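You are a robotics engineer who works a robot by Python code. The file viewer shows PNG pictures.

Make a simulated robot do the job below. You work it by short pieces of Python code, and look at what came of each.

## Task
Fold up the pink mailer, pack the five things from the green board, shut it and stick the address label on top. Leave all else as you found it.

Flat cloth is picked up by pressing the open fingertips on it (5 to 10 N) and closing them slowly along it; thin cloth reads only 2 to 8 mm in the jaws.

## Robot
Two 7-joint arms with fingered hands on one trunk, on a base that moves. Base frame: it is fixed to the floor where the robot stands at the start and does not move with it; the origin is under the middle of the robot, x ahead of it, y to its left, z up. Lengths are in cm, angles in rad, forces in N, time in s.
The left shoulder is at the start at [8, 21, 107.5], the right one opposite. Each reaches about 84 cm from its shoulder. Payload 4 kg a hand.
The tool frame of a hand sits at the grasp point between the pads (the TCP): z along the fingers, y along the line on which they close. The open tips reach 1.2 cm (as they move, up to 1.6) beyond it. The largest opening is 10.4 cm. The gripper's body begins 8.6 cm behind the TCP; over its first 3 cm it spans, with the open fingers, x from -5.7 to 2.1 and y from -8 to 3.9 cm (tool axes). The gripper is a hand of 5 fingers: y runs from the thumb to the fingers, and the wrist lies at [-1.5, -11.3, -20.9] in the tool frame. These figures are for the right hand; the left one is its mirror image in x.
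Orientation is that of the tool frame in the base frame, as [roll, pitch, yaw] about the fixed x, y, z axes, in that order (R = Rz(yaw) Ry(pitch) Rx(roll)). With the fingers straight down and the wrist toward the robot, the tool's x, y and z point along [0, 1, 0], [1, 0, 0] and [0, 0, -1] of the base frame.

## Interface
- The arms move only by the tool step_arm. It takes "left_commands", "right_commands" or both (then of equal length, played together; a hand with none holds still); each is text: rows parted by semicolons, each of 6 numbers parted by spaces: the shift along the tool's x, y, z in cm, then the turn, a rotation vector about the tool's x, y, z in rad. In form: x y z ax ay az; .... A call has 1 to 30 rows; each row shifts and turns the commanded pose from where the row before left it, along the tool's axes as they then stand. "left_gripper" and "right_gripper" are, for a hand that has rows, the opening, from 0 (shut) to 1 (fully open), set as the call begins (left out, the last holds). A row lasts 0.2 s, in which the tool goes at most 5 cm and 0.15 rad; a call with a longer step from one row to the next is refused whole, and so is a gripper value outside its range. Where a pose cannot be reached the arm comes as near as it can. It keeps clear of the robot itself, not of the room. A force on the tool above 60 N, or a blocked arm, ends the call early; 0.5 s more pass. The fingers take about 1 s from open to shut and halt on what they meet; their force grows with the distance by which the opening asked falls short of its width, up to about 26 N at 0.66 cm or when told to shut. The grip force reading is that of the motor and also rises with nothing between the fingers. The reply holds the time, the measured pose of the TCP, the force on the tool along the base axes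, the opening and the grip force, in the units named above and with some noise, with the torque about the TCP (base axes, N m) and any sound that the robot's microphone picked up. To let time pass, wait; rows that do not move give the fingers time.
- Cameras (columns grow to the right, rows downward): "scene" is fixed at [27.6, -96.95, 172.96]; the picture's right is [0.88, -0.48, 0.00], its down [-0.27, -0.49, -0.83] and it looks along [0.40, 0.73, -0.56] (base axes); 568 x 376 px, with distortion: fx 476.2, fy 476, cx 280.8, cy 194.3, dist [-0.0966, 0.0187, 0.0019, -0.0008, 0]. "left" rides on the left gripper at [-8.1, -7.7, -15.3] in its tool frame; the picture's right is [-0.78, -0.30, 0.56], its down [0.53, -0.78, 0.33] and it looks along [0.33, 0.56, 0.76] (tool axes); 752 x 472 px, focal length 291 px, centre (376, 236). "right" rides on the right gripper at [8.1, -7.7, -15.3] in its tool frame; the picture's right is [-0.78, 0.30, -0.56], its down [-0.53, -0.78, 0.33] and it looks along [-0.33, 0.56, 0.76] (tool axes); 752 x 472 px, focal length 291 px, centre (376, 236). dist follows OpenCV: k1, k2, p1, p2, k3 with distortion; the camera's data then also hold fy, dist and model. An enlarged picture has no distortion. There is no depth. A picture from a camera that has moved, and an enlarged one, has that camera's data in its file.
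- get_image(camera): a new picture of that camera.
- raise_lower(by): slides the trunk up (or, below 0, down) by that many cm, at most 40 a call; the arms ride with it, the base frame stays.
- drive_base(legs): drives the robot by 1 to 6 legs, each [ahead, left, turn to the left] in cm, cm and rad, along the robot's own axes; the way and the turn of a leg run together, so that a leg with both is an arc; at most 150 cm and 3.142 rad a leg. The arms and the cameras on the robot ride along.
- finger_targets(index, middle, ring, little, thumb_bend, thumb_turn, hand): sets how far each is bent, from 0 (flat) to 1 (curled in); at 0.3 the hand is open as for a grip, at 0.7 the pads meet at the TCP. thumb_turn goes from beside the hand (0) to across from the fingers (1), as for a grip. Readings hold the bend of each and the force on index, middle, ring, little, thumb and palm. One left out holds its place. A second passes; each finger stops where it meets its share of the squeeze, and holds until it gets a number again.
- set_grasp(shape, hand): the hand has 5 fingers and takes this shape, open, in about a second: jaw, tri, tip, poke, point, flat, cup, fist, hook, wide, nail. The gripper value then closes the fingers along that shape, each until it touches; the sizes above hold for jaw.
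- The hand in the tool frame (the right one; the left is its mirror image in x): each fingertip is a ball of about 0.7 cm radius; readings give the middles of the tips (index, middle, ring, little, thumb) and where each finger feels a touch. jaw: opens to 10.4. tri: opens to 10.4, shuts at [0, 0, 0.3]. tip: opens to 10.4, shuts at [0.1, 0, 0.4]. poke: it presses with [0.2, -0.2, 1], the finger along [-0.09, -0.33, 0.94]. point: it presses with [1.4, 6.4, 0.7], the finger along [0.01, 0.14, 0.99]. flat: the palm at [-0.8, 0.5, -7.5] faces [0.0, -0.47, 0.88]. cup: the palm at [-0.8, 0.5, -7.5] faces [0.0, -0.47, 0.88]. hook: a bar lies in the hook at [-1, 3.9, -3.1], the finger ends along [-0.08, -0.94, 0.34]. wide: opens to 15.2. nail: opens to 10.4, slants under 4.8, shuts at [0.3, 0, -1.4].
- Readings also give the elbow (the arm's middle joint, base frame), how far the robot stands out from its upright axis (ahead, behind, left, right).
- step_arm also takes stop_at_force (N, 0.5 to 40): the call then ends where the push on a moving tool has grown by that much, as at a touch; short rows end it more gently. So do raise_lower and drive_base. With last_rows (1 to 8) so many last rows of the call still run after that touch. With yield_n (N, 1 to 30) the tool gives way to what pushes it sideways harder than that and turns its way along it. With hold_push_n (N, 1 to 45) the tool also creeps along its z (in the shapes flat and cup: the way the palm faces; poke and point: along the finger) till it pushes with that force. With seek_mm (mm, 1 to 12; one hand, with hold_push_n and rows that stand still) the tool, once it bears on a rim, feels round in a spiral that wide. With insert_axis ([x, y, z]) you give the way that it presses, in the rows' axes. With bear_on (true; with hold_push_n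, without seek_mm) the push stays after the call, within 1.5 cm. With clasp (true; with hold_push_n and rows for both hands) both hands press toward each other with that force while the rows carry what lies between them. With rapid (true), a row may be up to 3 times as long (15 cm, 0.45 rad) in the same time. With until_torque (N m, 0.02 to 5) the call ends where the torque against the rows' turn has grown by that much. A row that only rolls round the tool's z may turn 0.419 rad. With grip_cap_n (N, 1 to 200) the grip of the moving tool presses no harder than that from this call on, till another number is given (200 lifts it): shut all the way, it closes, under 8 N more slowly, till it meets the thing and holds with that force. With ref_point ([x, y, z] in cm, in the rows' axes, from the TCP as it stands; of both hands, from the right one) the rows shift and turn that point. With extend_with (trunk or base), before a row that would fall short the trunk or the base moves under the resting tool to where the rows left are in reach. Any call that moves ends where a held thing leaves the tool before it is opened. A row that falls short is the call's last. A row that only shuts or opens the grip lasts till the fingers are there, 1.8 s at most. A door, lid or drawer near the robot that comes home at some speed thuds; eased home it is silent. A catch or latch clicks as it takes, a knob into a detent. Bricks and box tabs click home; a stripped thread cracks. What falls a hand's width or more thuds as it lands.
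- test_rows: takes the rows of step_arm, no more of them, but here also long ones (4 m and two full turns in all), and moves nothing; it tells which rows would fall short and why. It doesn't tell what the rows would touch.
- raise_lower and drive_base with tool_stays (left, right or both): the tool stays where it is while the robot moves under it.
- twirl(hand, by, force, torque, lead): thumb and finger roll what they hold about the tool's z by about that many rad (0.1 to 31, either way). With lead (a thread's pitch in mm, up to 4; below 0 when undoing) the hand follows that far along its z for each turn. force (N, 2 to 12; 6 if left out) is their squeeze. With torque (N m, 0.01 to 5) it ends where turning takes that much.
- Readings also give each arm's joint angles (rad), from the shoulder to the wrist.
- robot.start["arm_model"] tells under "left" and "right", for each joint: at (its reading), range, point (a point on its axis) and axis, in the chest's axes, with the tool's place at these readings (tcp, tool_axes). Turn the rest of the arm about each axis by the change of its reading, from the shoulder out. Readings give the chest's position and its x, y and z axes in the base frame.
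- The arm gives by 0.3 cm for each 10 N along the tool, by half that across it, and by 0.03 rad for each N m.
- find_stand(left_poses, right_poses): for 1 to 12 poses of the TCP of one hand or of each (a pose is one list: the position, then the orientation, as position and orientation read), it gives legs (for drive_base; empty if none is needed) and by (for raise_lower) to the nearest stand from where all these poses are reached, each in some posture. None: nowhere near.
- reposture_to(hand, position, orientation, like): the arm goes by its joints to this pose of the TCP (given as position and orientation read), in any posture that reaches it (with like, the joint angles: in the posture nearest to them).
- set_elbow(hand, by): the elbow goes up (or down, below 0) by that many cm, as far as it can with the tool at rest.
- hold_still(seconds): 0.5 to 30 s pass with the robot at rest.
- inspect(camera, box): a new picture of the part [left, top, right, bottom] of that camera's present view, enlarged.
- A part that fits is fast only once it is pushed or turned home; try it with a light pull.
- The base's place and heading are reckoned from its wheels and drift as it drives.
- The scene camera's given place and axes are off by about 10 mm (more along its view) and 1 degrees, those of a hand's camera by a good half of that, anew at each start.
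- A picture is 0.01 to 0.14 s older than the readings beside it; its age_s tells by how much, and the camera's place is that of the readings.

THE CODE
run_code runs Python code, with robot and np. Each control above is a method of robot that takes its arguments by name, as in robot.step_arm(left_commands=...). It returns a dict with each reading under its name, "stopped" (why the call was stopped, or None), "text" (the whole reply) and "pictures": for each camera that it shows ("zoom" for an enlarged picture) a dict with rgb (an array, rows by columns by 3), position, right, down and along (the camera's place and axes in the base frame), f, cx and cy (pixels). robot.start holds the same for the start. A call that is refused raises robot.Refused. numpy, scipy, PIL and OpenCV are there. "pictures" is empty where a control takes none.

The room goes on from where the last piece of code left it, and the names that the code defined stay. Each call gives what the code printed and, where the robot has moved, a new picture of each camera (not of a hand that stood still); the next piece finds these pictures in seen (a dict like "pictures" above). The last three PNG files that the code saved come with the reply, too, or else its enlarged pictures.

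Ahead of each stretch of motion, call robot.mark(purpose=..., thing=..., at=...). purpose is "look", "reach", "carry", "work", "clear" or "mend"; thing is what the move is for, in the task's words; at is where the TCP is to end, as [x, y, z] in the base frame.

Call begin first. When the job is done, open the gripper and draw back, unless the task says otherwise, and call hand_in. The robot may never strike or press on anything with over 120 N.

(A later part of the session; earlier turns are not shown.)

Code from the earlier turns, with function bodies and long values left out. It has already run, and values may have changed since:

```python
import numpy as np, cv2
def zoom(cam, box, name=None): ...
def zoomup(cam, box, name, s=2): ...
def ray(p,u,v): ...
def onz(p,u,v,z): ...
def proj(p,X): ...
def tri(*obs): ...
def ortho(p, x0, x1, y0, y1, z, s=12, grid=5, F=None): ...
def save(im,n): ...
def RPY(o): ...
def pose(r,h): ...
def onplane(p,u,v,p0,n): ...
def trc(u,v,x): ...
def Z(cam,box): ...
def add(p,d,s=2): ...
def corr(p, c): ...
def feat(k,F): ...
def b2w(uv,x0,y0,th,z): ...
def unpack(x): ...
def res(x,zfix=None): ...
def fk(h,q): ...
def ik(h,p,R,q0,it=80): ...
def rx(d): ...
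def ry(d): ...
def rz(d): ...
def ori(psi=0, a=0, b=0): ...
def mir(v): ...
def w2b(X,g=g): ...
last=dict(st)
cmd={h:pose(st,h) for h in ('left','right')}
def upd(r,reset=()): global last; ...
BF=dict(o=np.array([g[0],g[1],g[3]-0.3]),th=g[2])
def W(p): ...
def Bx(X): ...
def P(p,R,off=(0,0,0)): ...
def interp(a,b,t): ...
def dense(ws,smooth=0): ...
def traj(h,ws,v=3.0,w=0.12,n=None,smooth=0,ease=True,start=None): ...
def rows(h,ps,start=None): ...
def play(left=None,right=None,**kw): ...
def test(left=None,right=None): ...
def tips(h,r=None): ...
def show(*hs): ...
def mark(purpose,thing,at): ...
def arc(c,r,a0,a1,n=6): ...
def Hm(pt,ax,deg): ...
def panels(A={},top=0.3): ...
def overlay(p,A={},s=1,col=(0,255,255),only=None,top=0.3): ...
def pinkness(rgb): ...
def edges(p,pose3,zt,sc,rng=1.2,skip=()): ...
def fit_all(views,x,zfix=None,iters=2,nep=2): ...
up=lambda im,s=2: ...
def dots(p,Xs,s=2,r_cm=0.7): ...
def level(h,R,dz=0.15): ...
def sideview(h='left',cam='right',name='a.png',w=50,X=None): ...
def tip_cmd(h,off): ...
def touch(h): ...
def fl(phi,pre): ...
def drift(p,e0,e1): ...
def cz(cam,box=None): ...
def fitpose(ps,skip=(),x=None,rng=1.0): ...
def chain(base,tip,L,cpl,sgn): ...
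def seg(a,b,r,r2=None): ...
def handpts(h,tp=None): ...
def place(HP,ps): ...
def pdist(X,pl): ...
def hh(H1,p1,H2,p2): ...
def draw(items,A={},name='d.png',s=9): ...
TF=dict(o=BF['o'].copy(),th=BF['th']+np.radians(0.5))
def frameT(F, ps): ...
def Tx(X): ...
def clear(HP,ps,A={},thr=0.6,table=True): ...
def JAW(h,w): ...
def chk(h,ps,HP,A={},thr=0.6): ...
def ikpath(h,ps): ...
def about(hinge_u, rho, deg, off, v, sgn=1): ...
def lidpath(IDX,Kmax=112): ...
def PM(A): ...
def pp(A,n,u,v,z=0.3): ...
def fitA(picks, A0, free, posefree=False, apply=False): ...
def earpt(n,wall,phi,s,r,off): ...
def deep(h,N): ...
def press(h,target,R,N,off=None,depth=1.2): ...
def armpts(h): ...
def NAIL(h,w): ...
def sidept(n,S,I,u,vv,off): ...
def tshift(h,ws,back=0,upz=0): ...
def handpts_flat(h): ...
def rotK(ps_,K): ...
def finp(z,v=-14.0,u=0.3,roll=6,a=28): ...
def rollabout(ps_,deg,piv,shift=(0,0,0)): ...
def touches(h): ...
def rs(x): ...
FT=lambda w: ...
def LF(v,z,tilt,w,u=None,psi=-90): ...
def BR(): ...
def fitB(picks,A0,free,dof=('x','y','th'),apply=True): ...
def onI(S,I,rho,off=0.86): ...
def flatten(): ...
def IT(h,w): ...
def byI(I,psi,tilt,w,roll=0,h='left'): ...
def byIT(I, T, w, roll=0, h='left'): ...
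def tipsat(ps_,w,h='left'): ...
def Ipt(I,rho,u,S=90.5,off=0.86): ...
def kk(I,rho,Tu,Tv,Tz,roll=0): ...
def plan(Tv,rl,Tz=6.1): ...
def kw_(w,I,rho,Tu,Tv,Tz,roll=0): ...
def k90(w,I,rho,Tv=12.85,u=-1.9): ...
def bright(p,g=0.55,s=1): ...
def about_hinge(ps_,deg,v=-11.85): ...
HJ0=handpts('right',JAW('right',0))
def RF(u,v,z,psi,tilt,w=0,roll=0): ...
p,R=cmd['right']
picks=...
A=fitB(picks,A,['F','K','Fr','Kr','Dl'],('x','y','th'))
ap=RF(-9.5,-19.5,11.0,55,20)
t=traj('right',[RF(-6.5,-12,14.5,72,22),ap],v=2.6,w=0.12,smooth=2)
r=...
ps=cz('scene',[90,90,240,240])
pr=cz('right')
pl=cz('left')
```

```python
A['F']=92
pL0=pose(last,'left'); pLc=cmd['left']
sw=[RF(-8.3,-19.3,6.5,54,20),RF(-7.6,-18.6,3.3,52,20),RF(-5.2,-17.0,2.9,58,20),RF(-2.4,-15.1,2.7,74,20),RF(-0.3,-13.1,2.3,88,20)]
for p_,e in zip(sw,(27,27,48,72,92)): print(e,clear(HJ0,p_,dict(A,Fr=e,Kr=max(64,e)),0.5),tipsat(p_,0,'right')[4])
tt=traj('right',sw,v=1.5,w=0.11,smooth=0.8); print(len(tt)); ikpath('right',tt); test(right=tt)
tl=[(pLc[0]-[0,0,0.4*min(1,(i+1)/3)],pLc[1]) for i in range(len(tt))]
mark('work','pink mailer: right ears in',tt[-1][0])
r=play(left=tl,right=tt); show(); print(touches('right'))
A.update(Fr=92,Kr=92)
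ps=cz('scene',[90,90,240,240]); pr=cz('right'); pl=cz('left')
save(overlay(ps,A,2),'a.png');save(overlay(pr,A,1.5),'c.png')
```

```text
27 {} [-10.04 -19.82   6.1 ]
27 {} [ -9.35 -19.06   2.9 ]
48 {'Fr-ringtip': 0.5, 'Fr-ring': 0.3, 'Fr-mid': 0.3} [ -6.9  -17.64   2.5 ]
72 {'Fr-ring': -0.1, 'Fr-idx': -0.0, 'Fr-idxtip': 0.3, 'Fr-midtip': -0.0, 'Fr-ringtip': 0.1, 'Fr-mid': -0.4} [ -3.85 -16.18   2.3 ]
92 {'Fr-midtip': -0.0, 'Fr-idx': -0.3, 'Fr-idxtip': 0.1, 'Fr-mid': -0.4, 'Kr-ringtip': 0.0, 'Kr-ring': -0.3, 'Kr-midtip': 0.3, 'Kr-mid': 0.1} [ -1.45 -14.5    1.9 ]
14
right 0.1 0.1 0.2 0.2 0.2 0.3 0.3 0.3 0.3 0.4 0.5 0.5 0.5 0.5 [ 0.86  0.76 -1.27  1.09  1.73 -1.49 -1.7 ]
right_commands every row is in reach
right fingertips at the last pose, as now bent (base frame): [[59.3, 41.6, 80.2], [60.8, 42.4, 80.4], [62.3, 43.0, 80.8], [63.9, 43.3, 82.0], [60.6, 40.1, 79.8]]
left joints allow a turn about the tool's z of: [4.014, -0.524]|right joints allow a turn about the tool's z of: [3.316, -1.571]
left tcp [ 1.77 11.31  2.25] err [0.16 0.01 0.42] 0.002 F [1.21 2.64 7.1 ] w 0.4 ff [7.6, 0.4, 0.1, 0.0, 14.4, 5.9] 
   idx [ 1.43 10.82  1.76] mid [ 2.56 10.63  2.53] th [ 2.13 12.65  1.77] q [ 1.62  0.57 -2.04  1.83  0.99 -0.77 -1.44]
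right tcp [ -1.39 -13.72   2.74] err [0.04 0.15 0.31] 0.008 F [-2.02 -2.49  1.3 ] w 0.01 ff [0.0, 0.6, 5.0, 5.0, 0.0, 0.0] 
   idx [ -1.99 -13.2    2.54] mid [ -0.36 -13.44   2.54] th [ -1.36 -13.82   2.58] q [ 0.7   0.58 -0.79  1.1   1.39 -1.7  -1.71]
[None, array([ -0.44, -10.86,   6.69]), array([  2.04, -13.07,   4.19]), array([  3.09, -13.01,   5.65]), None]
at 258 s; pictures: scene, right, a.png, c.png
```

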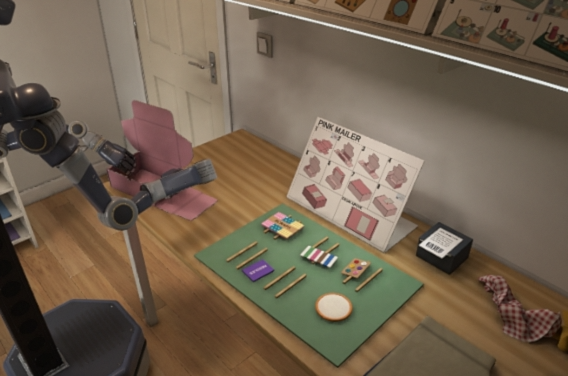

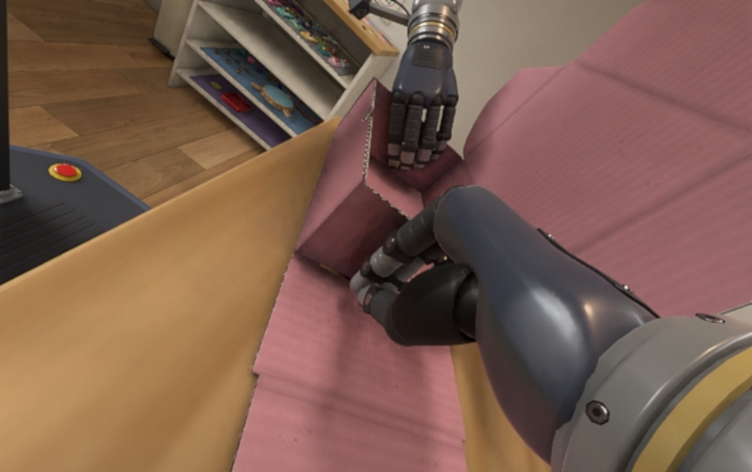

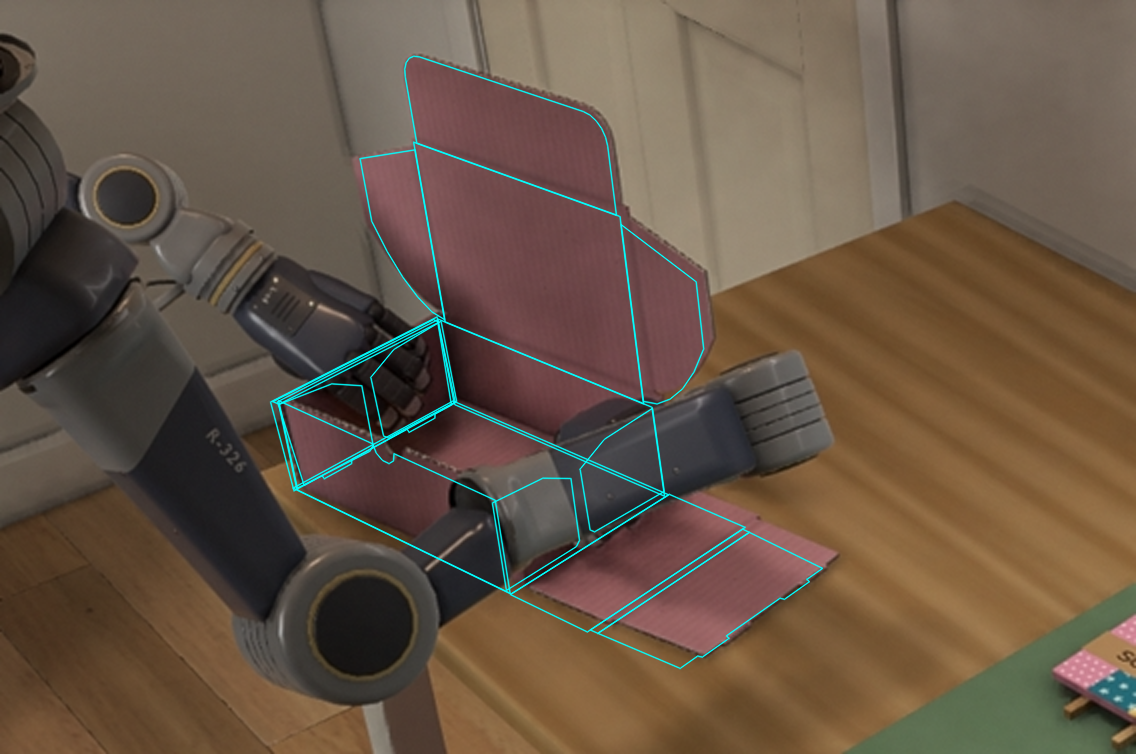

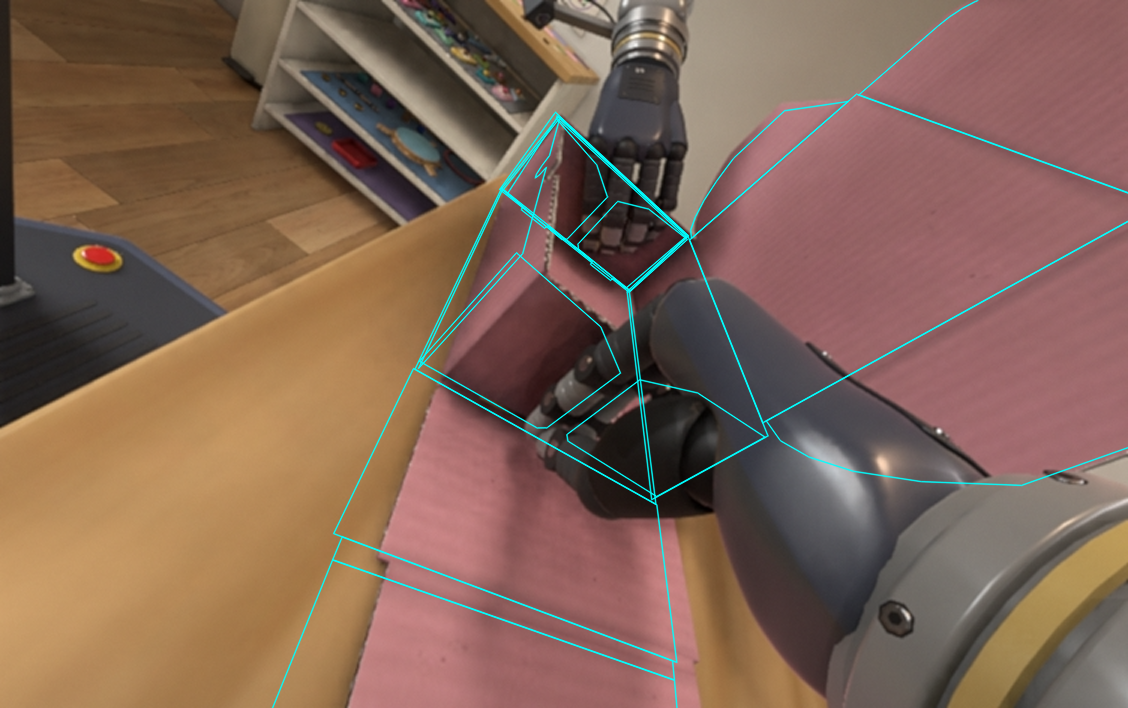

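```python
picks=[(ps,2,'Ir',-7.04,-27.59,703,656),(ps,2,'Ir',7.04,-27.59,839,556),(ps,2,'Sr',7.72,-19.5,759,517),(ps,2,'Dl',27.11,17.44,354,158),(ps,2,'L',30.16,10.7,417,143),(ps,2,'Fl',-15.08,11.55,283,401),(ps,2,'Dr',27.11,-17.44,707,272),(ps,2,'L',30.16,-10.7,628,207),
(pr,1.5,'Fr',-15.08,-11.55,546,273),(pr,1.5,'Sr',-7.72,-19.5,378,560),(pr,1.5,'Sr',-7.72,-11.85,441,379),(pr,1.5,'Sr',7.72,-19.5,697,662),(pr,1.5,'Fl',-15.08,11.55,563,120),(pr,1.5,'Fr',-14.74,-16.18,612,324)]
A=fitB(picks,dict(A,Kr=64),['F','K','Fr'],('x','y','th')); print(Tx(BF['o']),np.degrees(BF['th']-TF['th']))
show('right'); print(touches('right'),tips('right'))
z1=cz('left',[230,0,400,180]); save(bright(z1,0.7),'a.png'); save(overlay(dict(z1,rgb=bright(z1,0.7)),A,1,only=['Kr','Fr']),'b.png')
for e in (55,64,72,80,90): print(e,pp(dict(A,Kr=e),'Kr',12,-18.66,.15),pp(dict(A,Fr=e),'Fr',-12,-18.66,.15))
```

```text
{'F': 91.6, 'K': 90.5, 'Fr': 109.4} {'x': 0.9, 'y': 0.07, 'th': 2.16} res [0.03 0.17 0.18 0.29 0.41 0.08 0.06 0.13 0.2  0.03 0.45 0.02 0.29 0.23]
[-8.28 13.5   0.  ] 14.172065841198462
right tcp [ -2.81 -13.7    2.74] err [0.04 0.15 0.31] 0.008 F [-2.11 -2.41  1.3 ] w 0.01 ff [0.0, 0.6, 5.0, 5.0, 0.0, 0.0] 
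   idx [ -3.39 -13.16   2.54] mid [ -1.77 -13.46   2.54] th [ -2.79 -13.8    2.58] q [ 0.7   0.58 -0.79  1.1   1.39 -1.7  -1.71]
[None, array([ -1.76, -10.88,   6.69]), array([  0.64, -13.18,   4.19]), array([  1.69, -13.15,   5.65]), None] [[ -3.39 -13.16   2.54]
 [ -1.77 -13.46   2.54]
 [ -0.06 -13.8    2.88]
 [  1.52 -14.09   4.14]
 [ -2.79 -13.8    2.58]]
55 [  1.78 -15.63   4.44] [ -1.71 -15.63   4.34]
64 [  1.22 -14.67   4.44] [ -1.14 -14.67   4.32]
72 [  0.85 -13.75   4.43] [ -0.77 -13.75   4.31]
80 [  0.61 -12.78   4.43] [ -0.53 -12.78   4.31]
90 [  0.5  -11.55   4.43] [ -0.42 -11.55   4.3 ]
at 258 s; pictures: a.png, b.png
```

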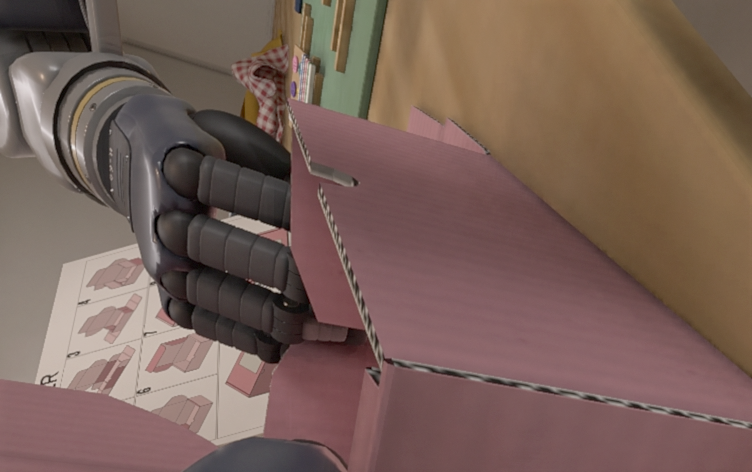

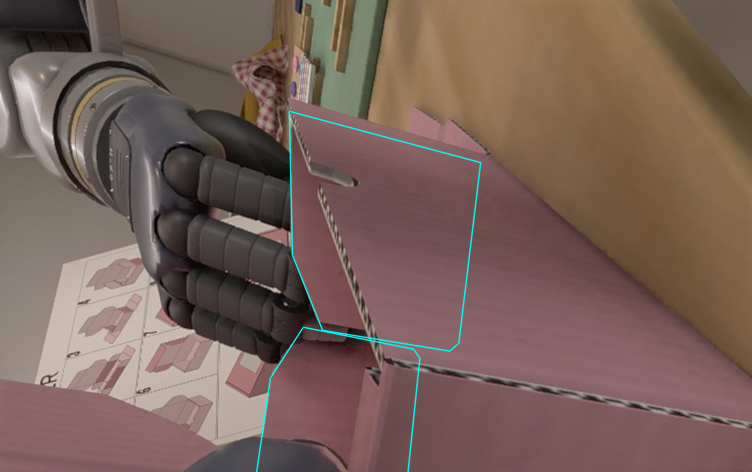

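```python
sw=[RF(-2.1,-15.0,2.6,86,22),RF(-2.1,-17.0,2.6,88,22),RF(-0.9,-17.5,2.5,90,22),RF(0.0,-16.8,2.4,90,22),RF(0.0,-13.5,2.0,90,22)]
tt=traj('right',sw,v=1.0,w=0.1,smooth=0.4); print(len(tt)); test(right=tt)
mark('mend','pink mailer: right ears in',tt[-1][0])
r=play(right=tt); show(); print(touches('right'),tips('right'))
A.update(Fr=100,Kr=100)
ps=cz('scene',[90,90,240,240]); pr=cz('right')
z1=cz('left',[230,0,400,180]); save(overlay(dict(z1,rgb=bright(z1,0.7)),A,1,only=['Kr','Fr']),'b.png')
save(overlay(ps,A,2),'a.png');save(overlay(pr,A,1.5),'c.png')
```

```text
11
right_commands every row is in reach
right fingertips at the last pose, as now bent (base frame): [[61.2, 41.7, 79.9], [62.7, 42.2, 79.9], [64.3, 42.9, 80.3], [65.8, 43.4, 81.5], [62.1, 41.5, 80.0]]
right joints allow a turn about the tool's z of: [4.363, -1.396]
left tcp [ 1.12 11.39  2.39] err [-0.01  0.18  0.56] 0.003 F [1.62 4.33 7.7 ] w 0.55 ff [6.9, 0.2, 0.0, 0.0, 14.6, 8.0] 
   idx [ 0.75 11.07  1.88] mid [ 2.05 10.81  2.81] th [ 1.36 12.92  1.93] q [ 1.62  0.57 -2.04  1.83  0.99 -0.78 -1.43]
right tcp [ -1.26 -14.08   2.41] err [-0.16  0.24  0.31] 0.011 F [-3.63 -2.76  2.8 ] w 0.01 ff [0.1, 0.1, 6.8, 6.0, 0.1, 0.0] 
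   idx [ -1.88 -13.57   2.23] mid [ -0.24 -13.75   2.23] th [ -1.23 -14.17   2.24] q [ 0.59  0.67 -0.74  0.91  1.44 -1.73 -1.81]
[None, None, array([  2.01, -13.66,   3.26]), array([  3.23, -13.34,   5.29]), None] [[ -1.88 -13.57   2.23]
 [ -0.24 -13.75   2.23]
 [  1.45 -13.99   2.54]
 [  3.13 -14.35   3.83]
 [ -1.23 -14.17   2.24]]
at 261 s; pictures: scene, right, b.png, a.png, c.png
```

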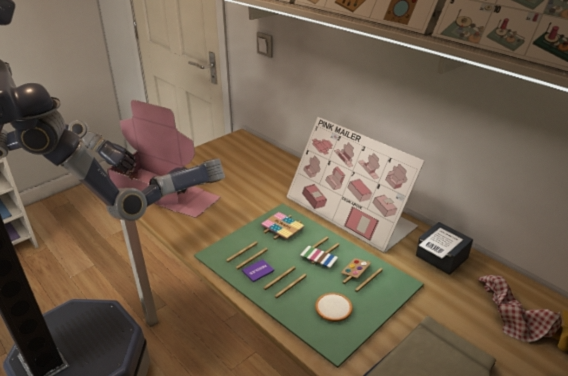

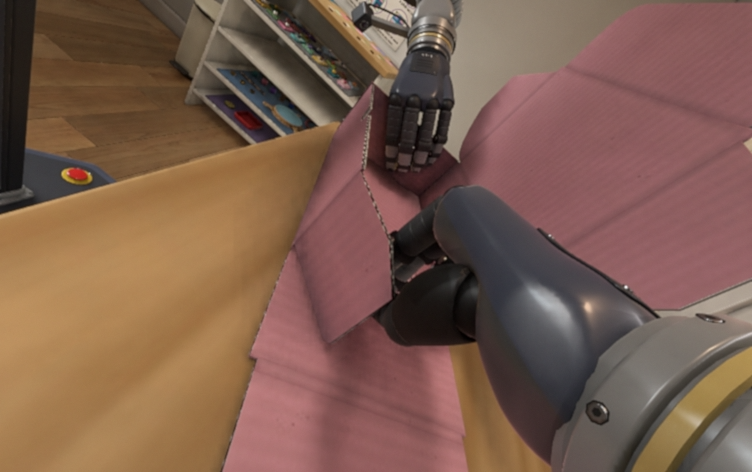

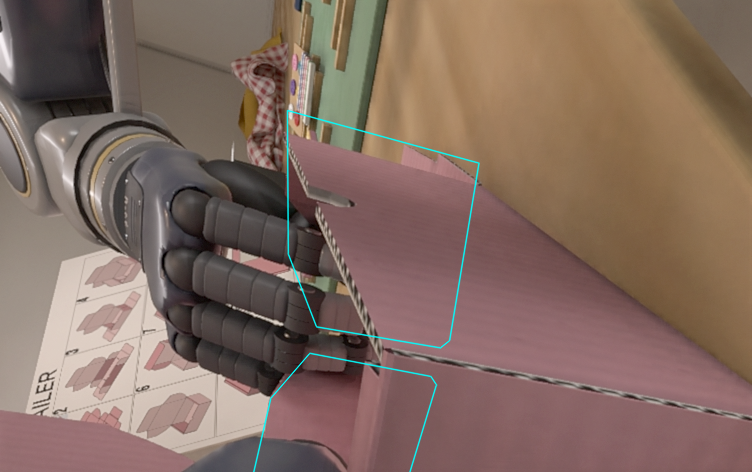

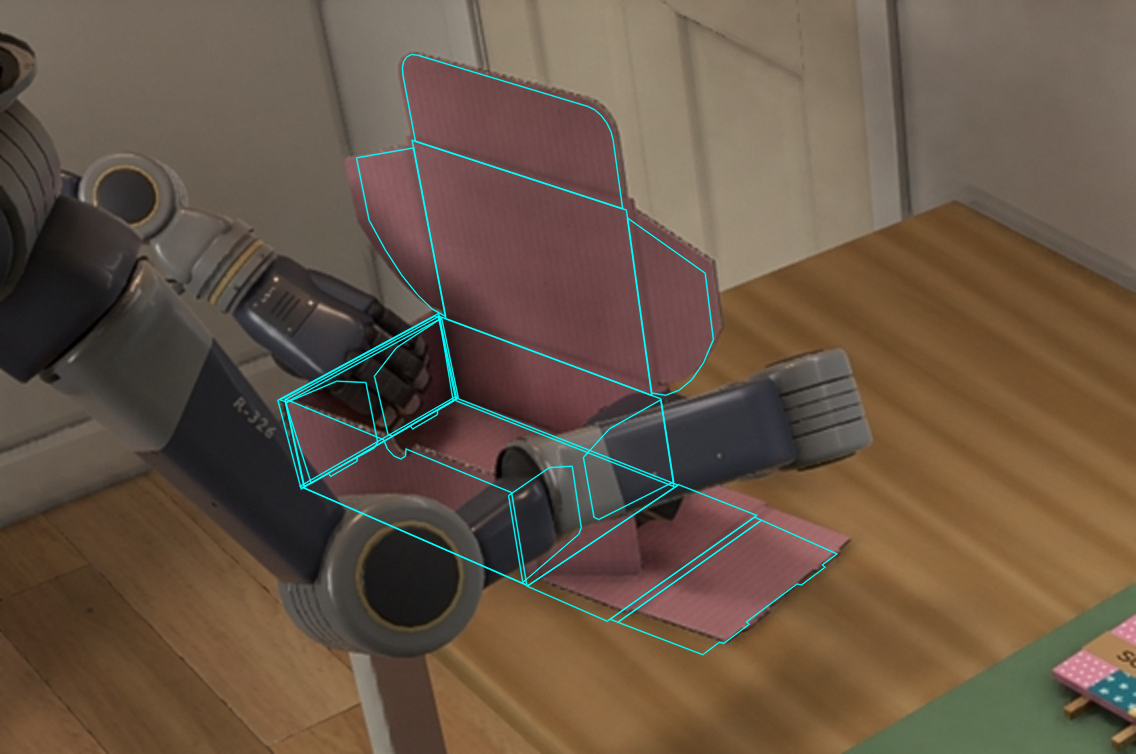

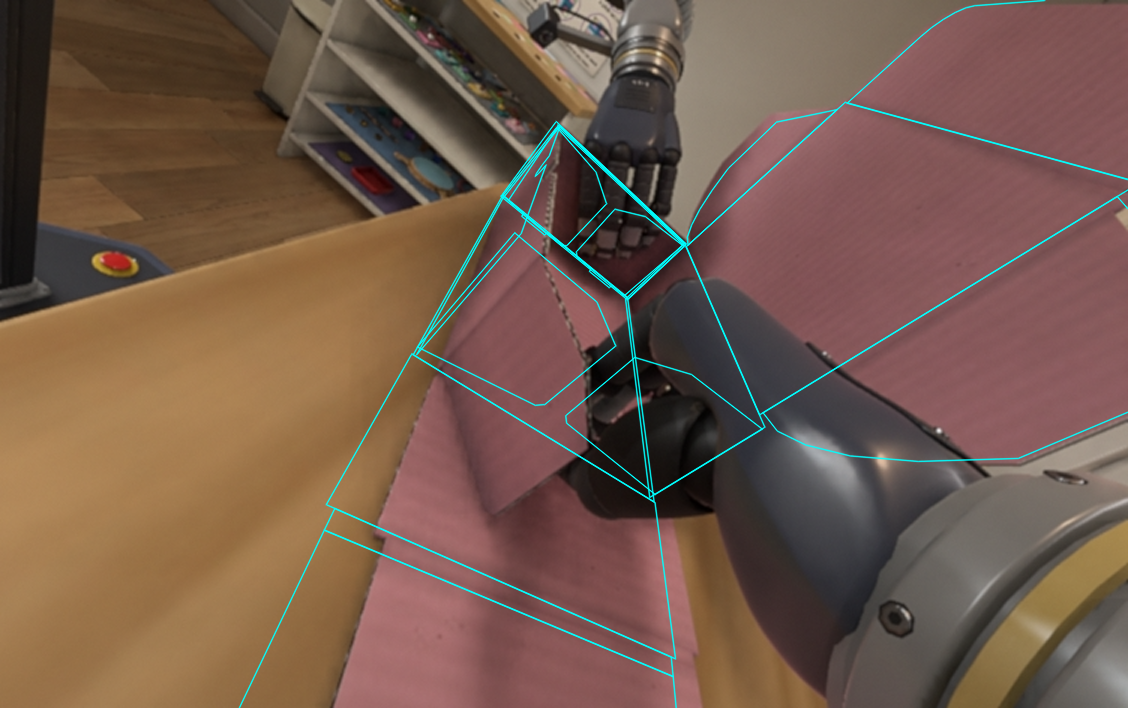

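```python
tt=traj('right',[RF(-1.0,-14.3,2.5,90,22),RF(-2.0,-14.9,2.6,90,22)],v=0.6,w=0.1,smooth=0.4)
mark('mend','pink mailer: free the back ear',tt[-1][0])
r=play(right=tt); show(); print(touches('right'))
ff=last['right_finger forces']
if not r['stopped'] and max(ff[2],ff[3])<1.5:
    tt=traj('right',[RF(-2.0,-15.0,8.0,88,20),RF(0.5,-19,11.0,55,10)],v=2.2,w=0.13,smooth=1.2)
    r=play(right=tt); show()
ps=cz('scene',[90,90,240,240]); pr=cz('right')
save(overlay(ps,A,2),'a.png');save(overlay(pr,A,1.5),'c.png')
```

```text
right joints allow a turn about the tool's z of: [3.316, -1.396]
left tcp [ 1.01 10.89  2.31] err [-0.12 -0.31  0.48] 0.013 F [-0.27 -0.98  4.9 ] w 0.52 ff [9.3, 1.9, 0.5, 0.0, 11.3, 3.0] 
   idx [ 0.73 10.43  1.81] mid [ 1.89 10.23  2.8 ] th [ 1.32 12.32  1.87] q [ 1.62  0.57 -2.04  1.83  1.01 -0.77 -1.45]
right tcp [ -3.26 -15.6    2.69] err [-0.16  0.12 -0.01] 0.009 F [ 0.63  0.36 -0.4 ] w 0.01 ff [0.0, 0.0, 2.8, 3.1, 0.0, 0.0] 
   idx [ -3.88 -15.09   2.51] mid [ -2.24 -15.27   2.5 ] th [ -3.23 -15.69   2.52] q [ 0.69  0.65 -0.79  0.98  1.44 -1.77 -1.8 ]
[None, None, array([  0.05, -15.05,   3.75]), array([  1.23, -14.83,   5.54]), None]
at 262 s; pictures: scene, right, left, a.png, c.png
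```

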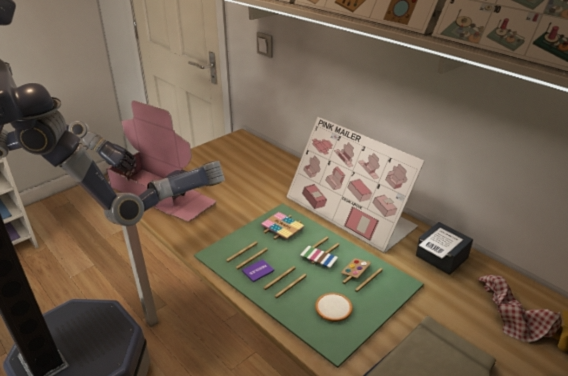

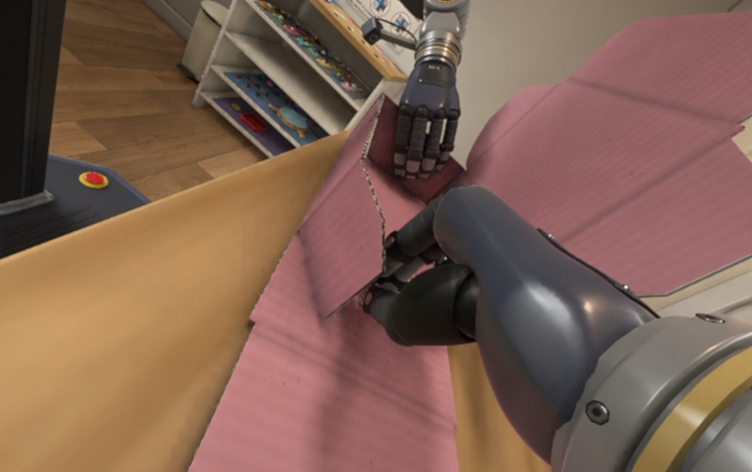

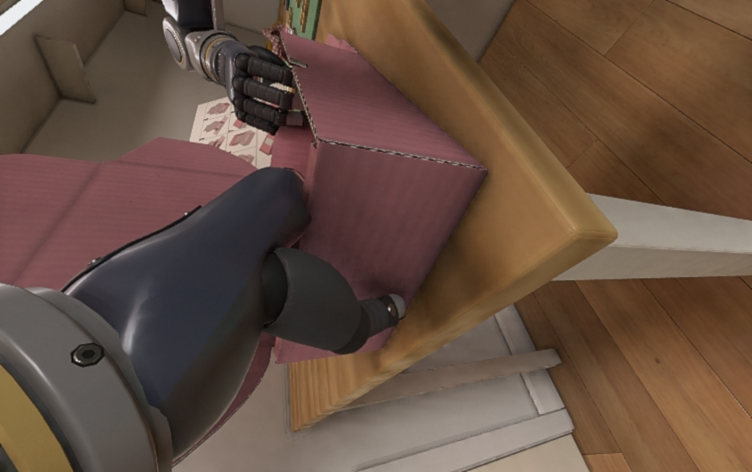

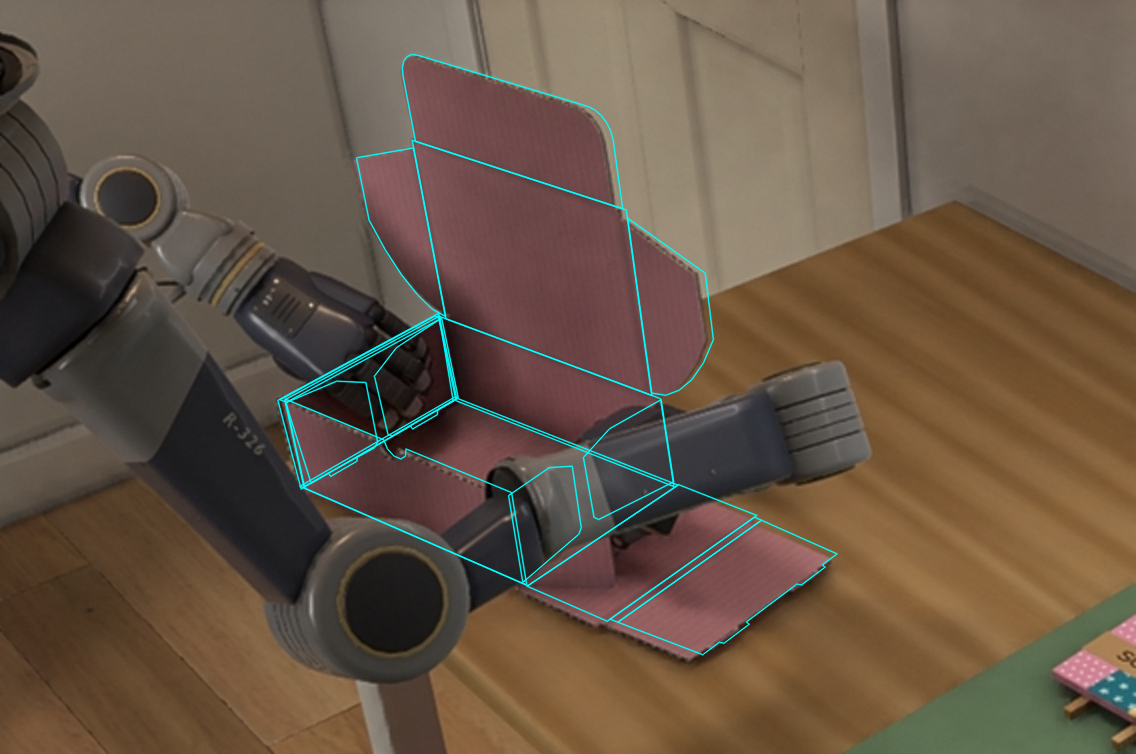

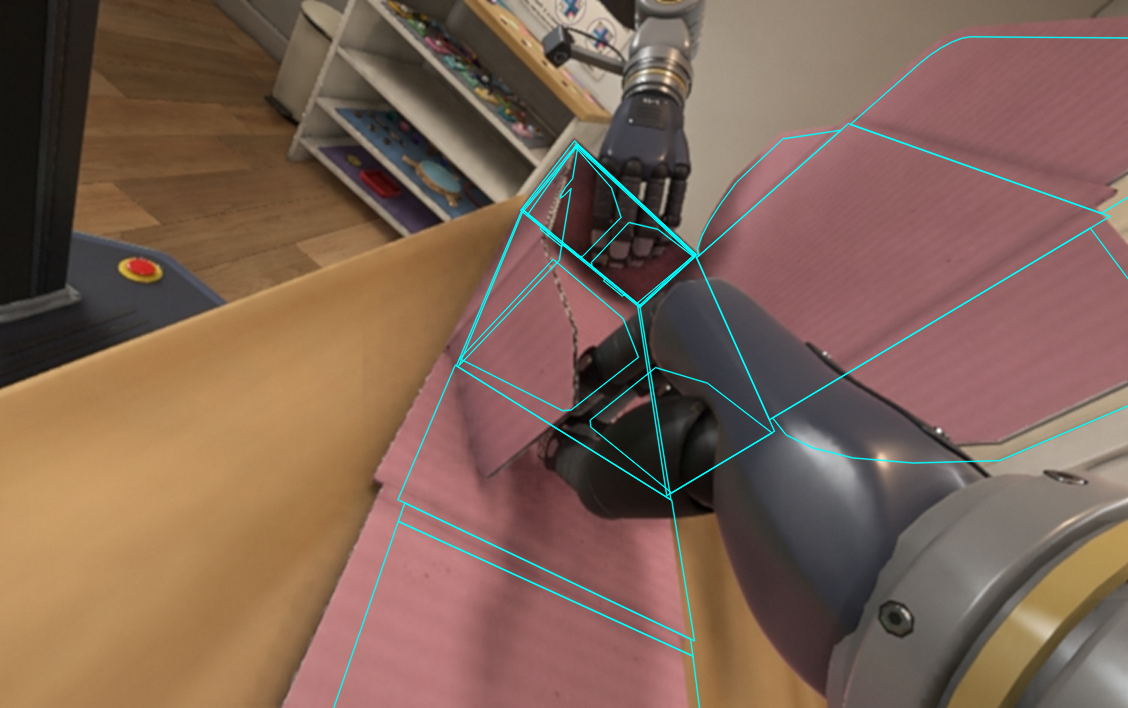

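```python
def yawabout(ps_,deg,piv,shift=(0,0,0)):
    Q=rz(deg); return (piv+Q@(ps_[0]-piv)+BR()@np.array(shift,float),Q@ps_[1])
piv=W([0.65,-14.95,4.6])
tt=traj('right',[yawabout(cmd['right'],-a,piv,(0,0,-0.1)) for a in (15,30,48)],v=1.0,w=0.11); print(len(tt)); test(right=tt)
mark('mend','pink mailer: free the back ear',tt[-1][0])
r=play(right=tt); show(); print(touches('right'))
ff=last['right_finger forces']
if not r['stopped'] and max(ff)<1.0:
    p,R=cmd['right']; tt=traj('right',[(p+[0,0,6.8],R)],v=2.2); r=play(right=tt); show()
ps=cz('scene',[90,90,240,240]); pr=cz('right')
save(overlay(ps,A,2),'a.png');save(overlay(pr,A,1.5),'c.png')
```

```text
9
right_commands every row is in reach
right fingertips at the last pose, as now bent (base frame): [[59.6, 43.1, 80.4], [61.0, 42.3, 80.4], [62.5, 41.4, 80.8], [64.2, 40.6, 82.0], [60.1, 42.3, 80.5]]
right joints allow a turn about the tool's z of: [2.618, -2.967]
left tcp [ 1.16 11.15  2.24] err [ 0.03 -0.05  0.41] 0.017 F [0.19 3.49 4.4 ] w 0.4 ff [6.9, 1.4, 1.1, 1.1, 13.3, 0.0] 
   idx [ 0.64 10.73  1.59] mid [ 2.03 10.49  2.74] th [ 1.7  12.56  1.76] q [ 1.62  0.57 -2.04  1.82  1.01 -0.76 -1.46]
right tcp [ -2.51 -12.59   2.66] err [-0.08  0.09  0.06] 0.007 F [ 0.76 -1.61  1.8 ] w 0.01 ff [0.0, 0.0, 1.1, 0.9, 2.1, 0.1] 
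   idx [ -2.6  -11.82   2.45] mid [ -1.55 -13.19   2.46] th [ -2.38 -12.54   2.68] q [ 0.96  0.04 -0.69  1.62  1.02 -1.33 -1.33]
[None, None, array([  0.89, -14.64,   7.15]), array([  0.15, -15.47,   4.04]), array([ -5.86, -14.25,   6.24])]
at 265 s; pictures: scene, right, a.png, c.png
```

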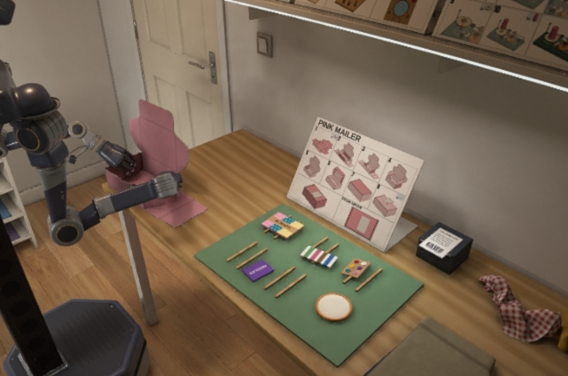

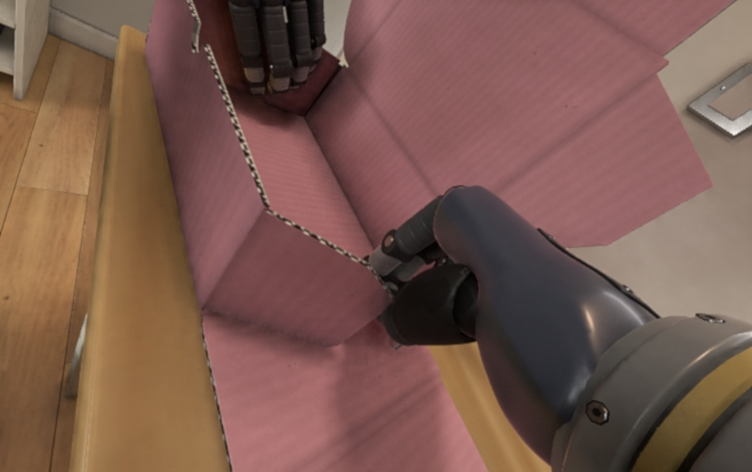

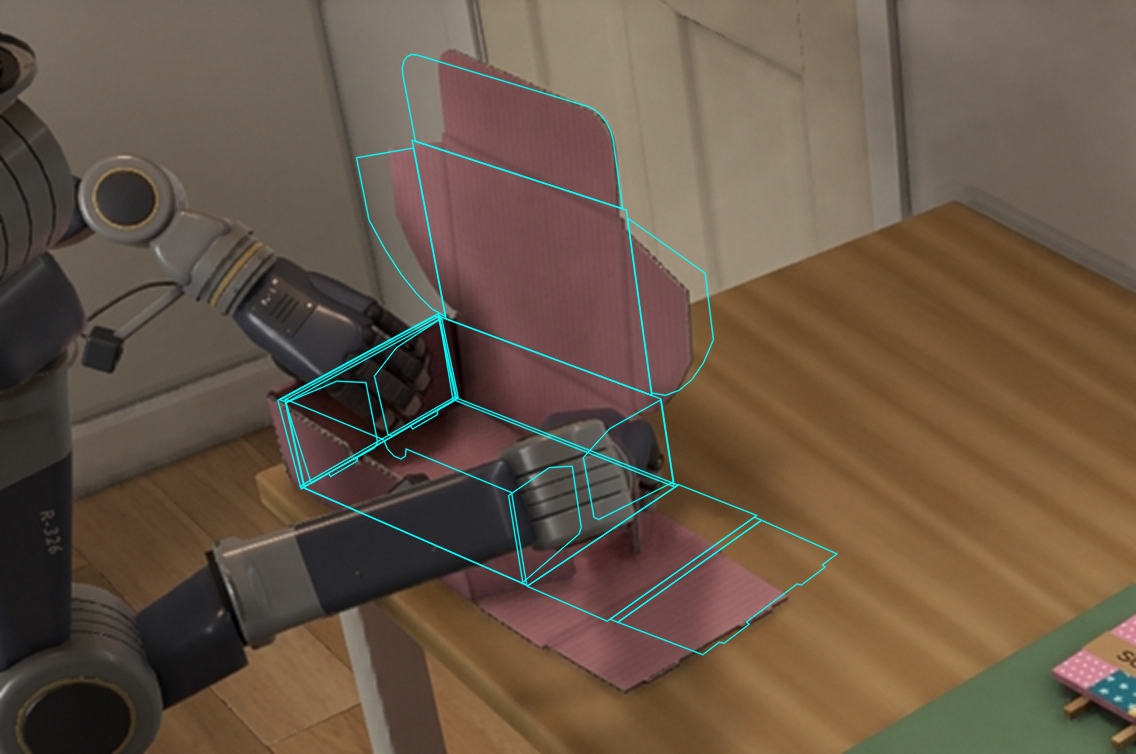

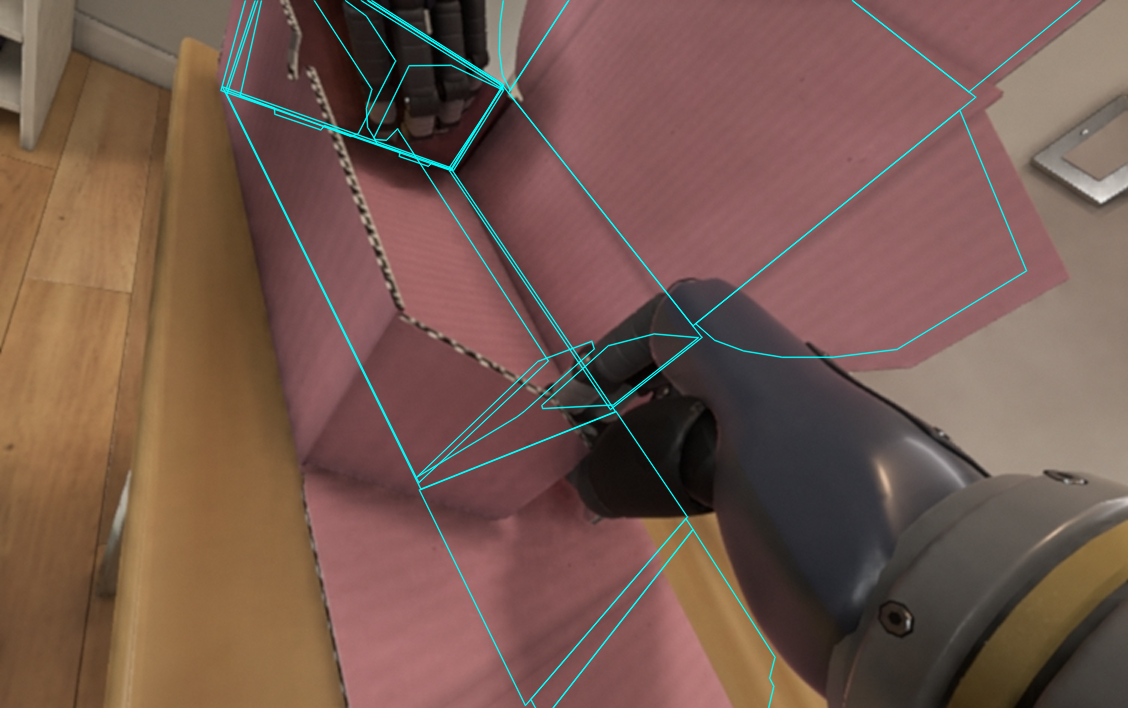

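```python
p,R=cmd['right']; tt=traj('right',[(p+[0,0,8.0],R)],v=1.2); r=play(right=tt); show()
ps=cz('scene',[90,90,240,240]); pr=cz('right'); pl=cz('left')
save(overlay(ps,A,2),'a.png');save(overlay(pr,A,1.5),'c.png');save(overlay(pl,A,1.5),'b.png')
```

```text
right joints allow a turn about the tool's z of: [1.571, -2.967]
left tcp [ 0.99 10.88  2.33] err [-0.14 -0.32  0.5 ] 0.030 F [-0.27 -1.43  4.4 ] w 0.32 ff [7.5, 3.1, 1.8, 1.2, 11.7, 0.1] 
   idx [ 0.48 10.37  1.73] mid [ 1.97 10.23  2.68] th [ 1.25 12.23  1.88] q [ 1.62  0.57 -2.05  1.82  1.04 -0.75 -1.48]
right tcp [ -2.66 -12.52  10.62] err [-0.23  0.15  0.02] 0.003 F [-0.58  0.18  0.5 ] w 0.01 ff [0.0, 0.1, 0.0, 0.0, 0.0, 0.1] 
   idx [ -3.08 -12.03  10.3 ] mid [ -1.46 -13.17  10.34] th [ -2.16 -12.4   10.89] q [ 0.92  0.13 -0.68  1.83  1.01 -1.44 -1.06]
at 267 s; pictures: scene, right, left, a.png, c.png, b.png
```

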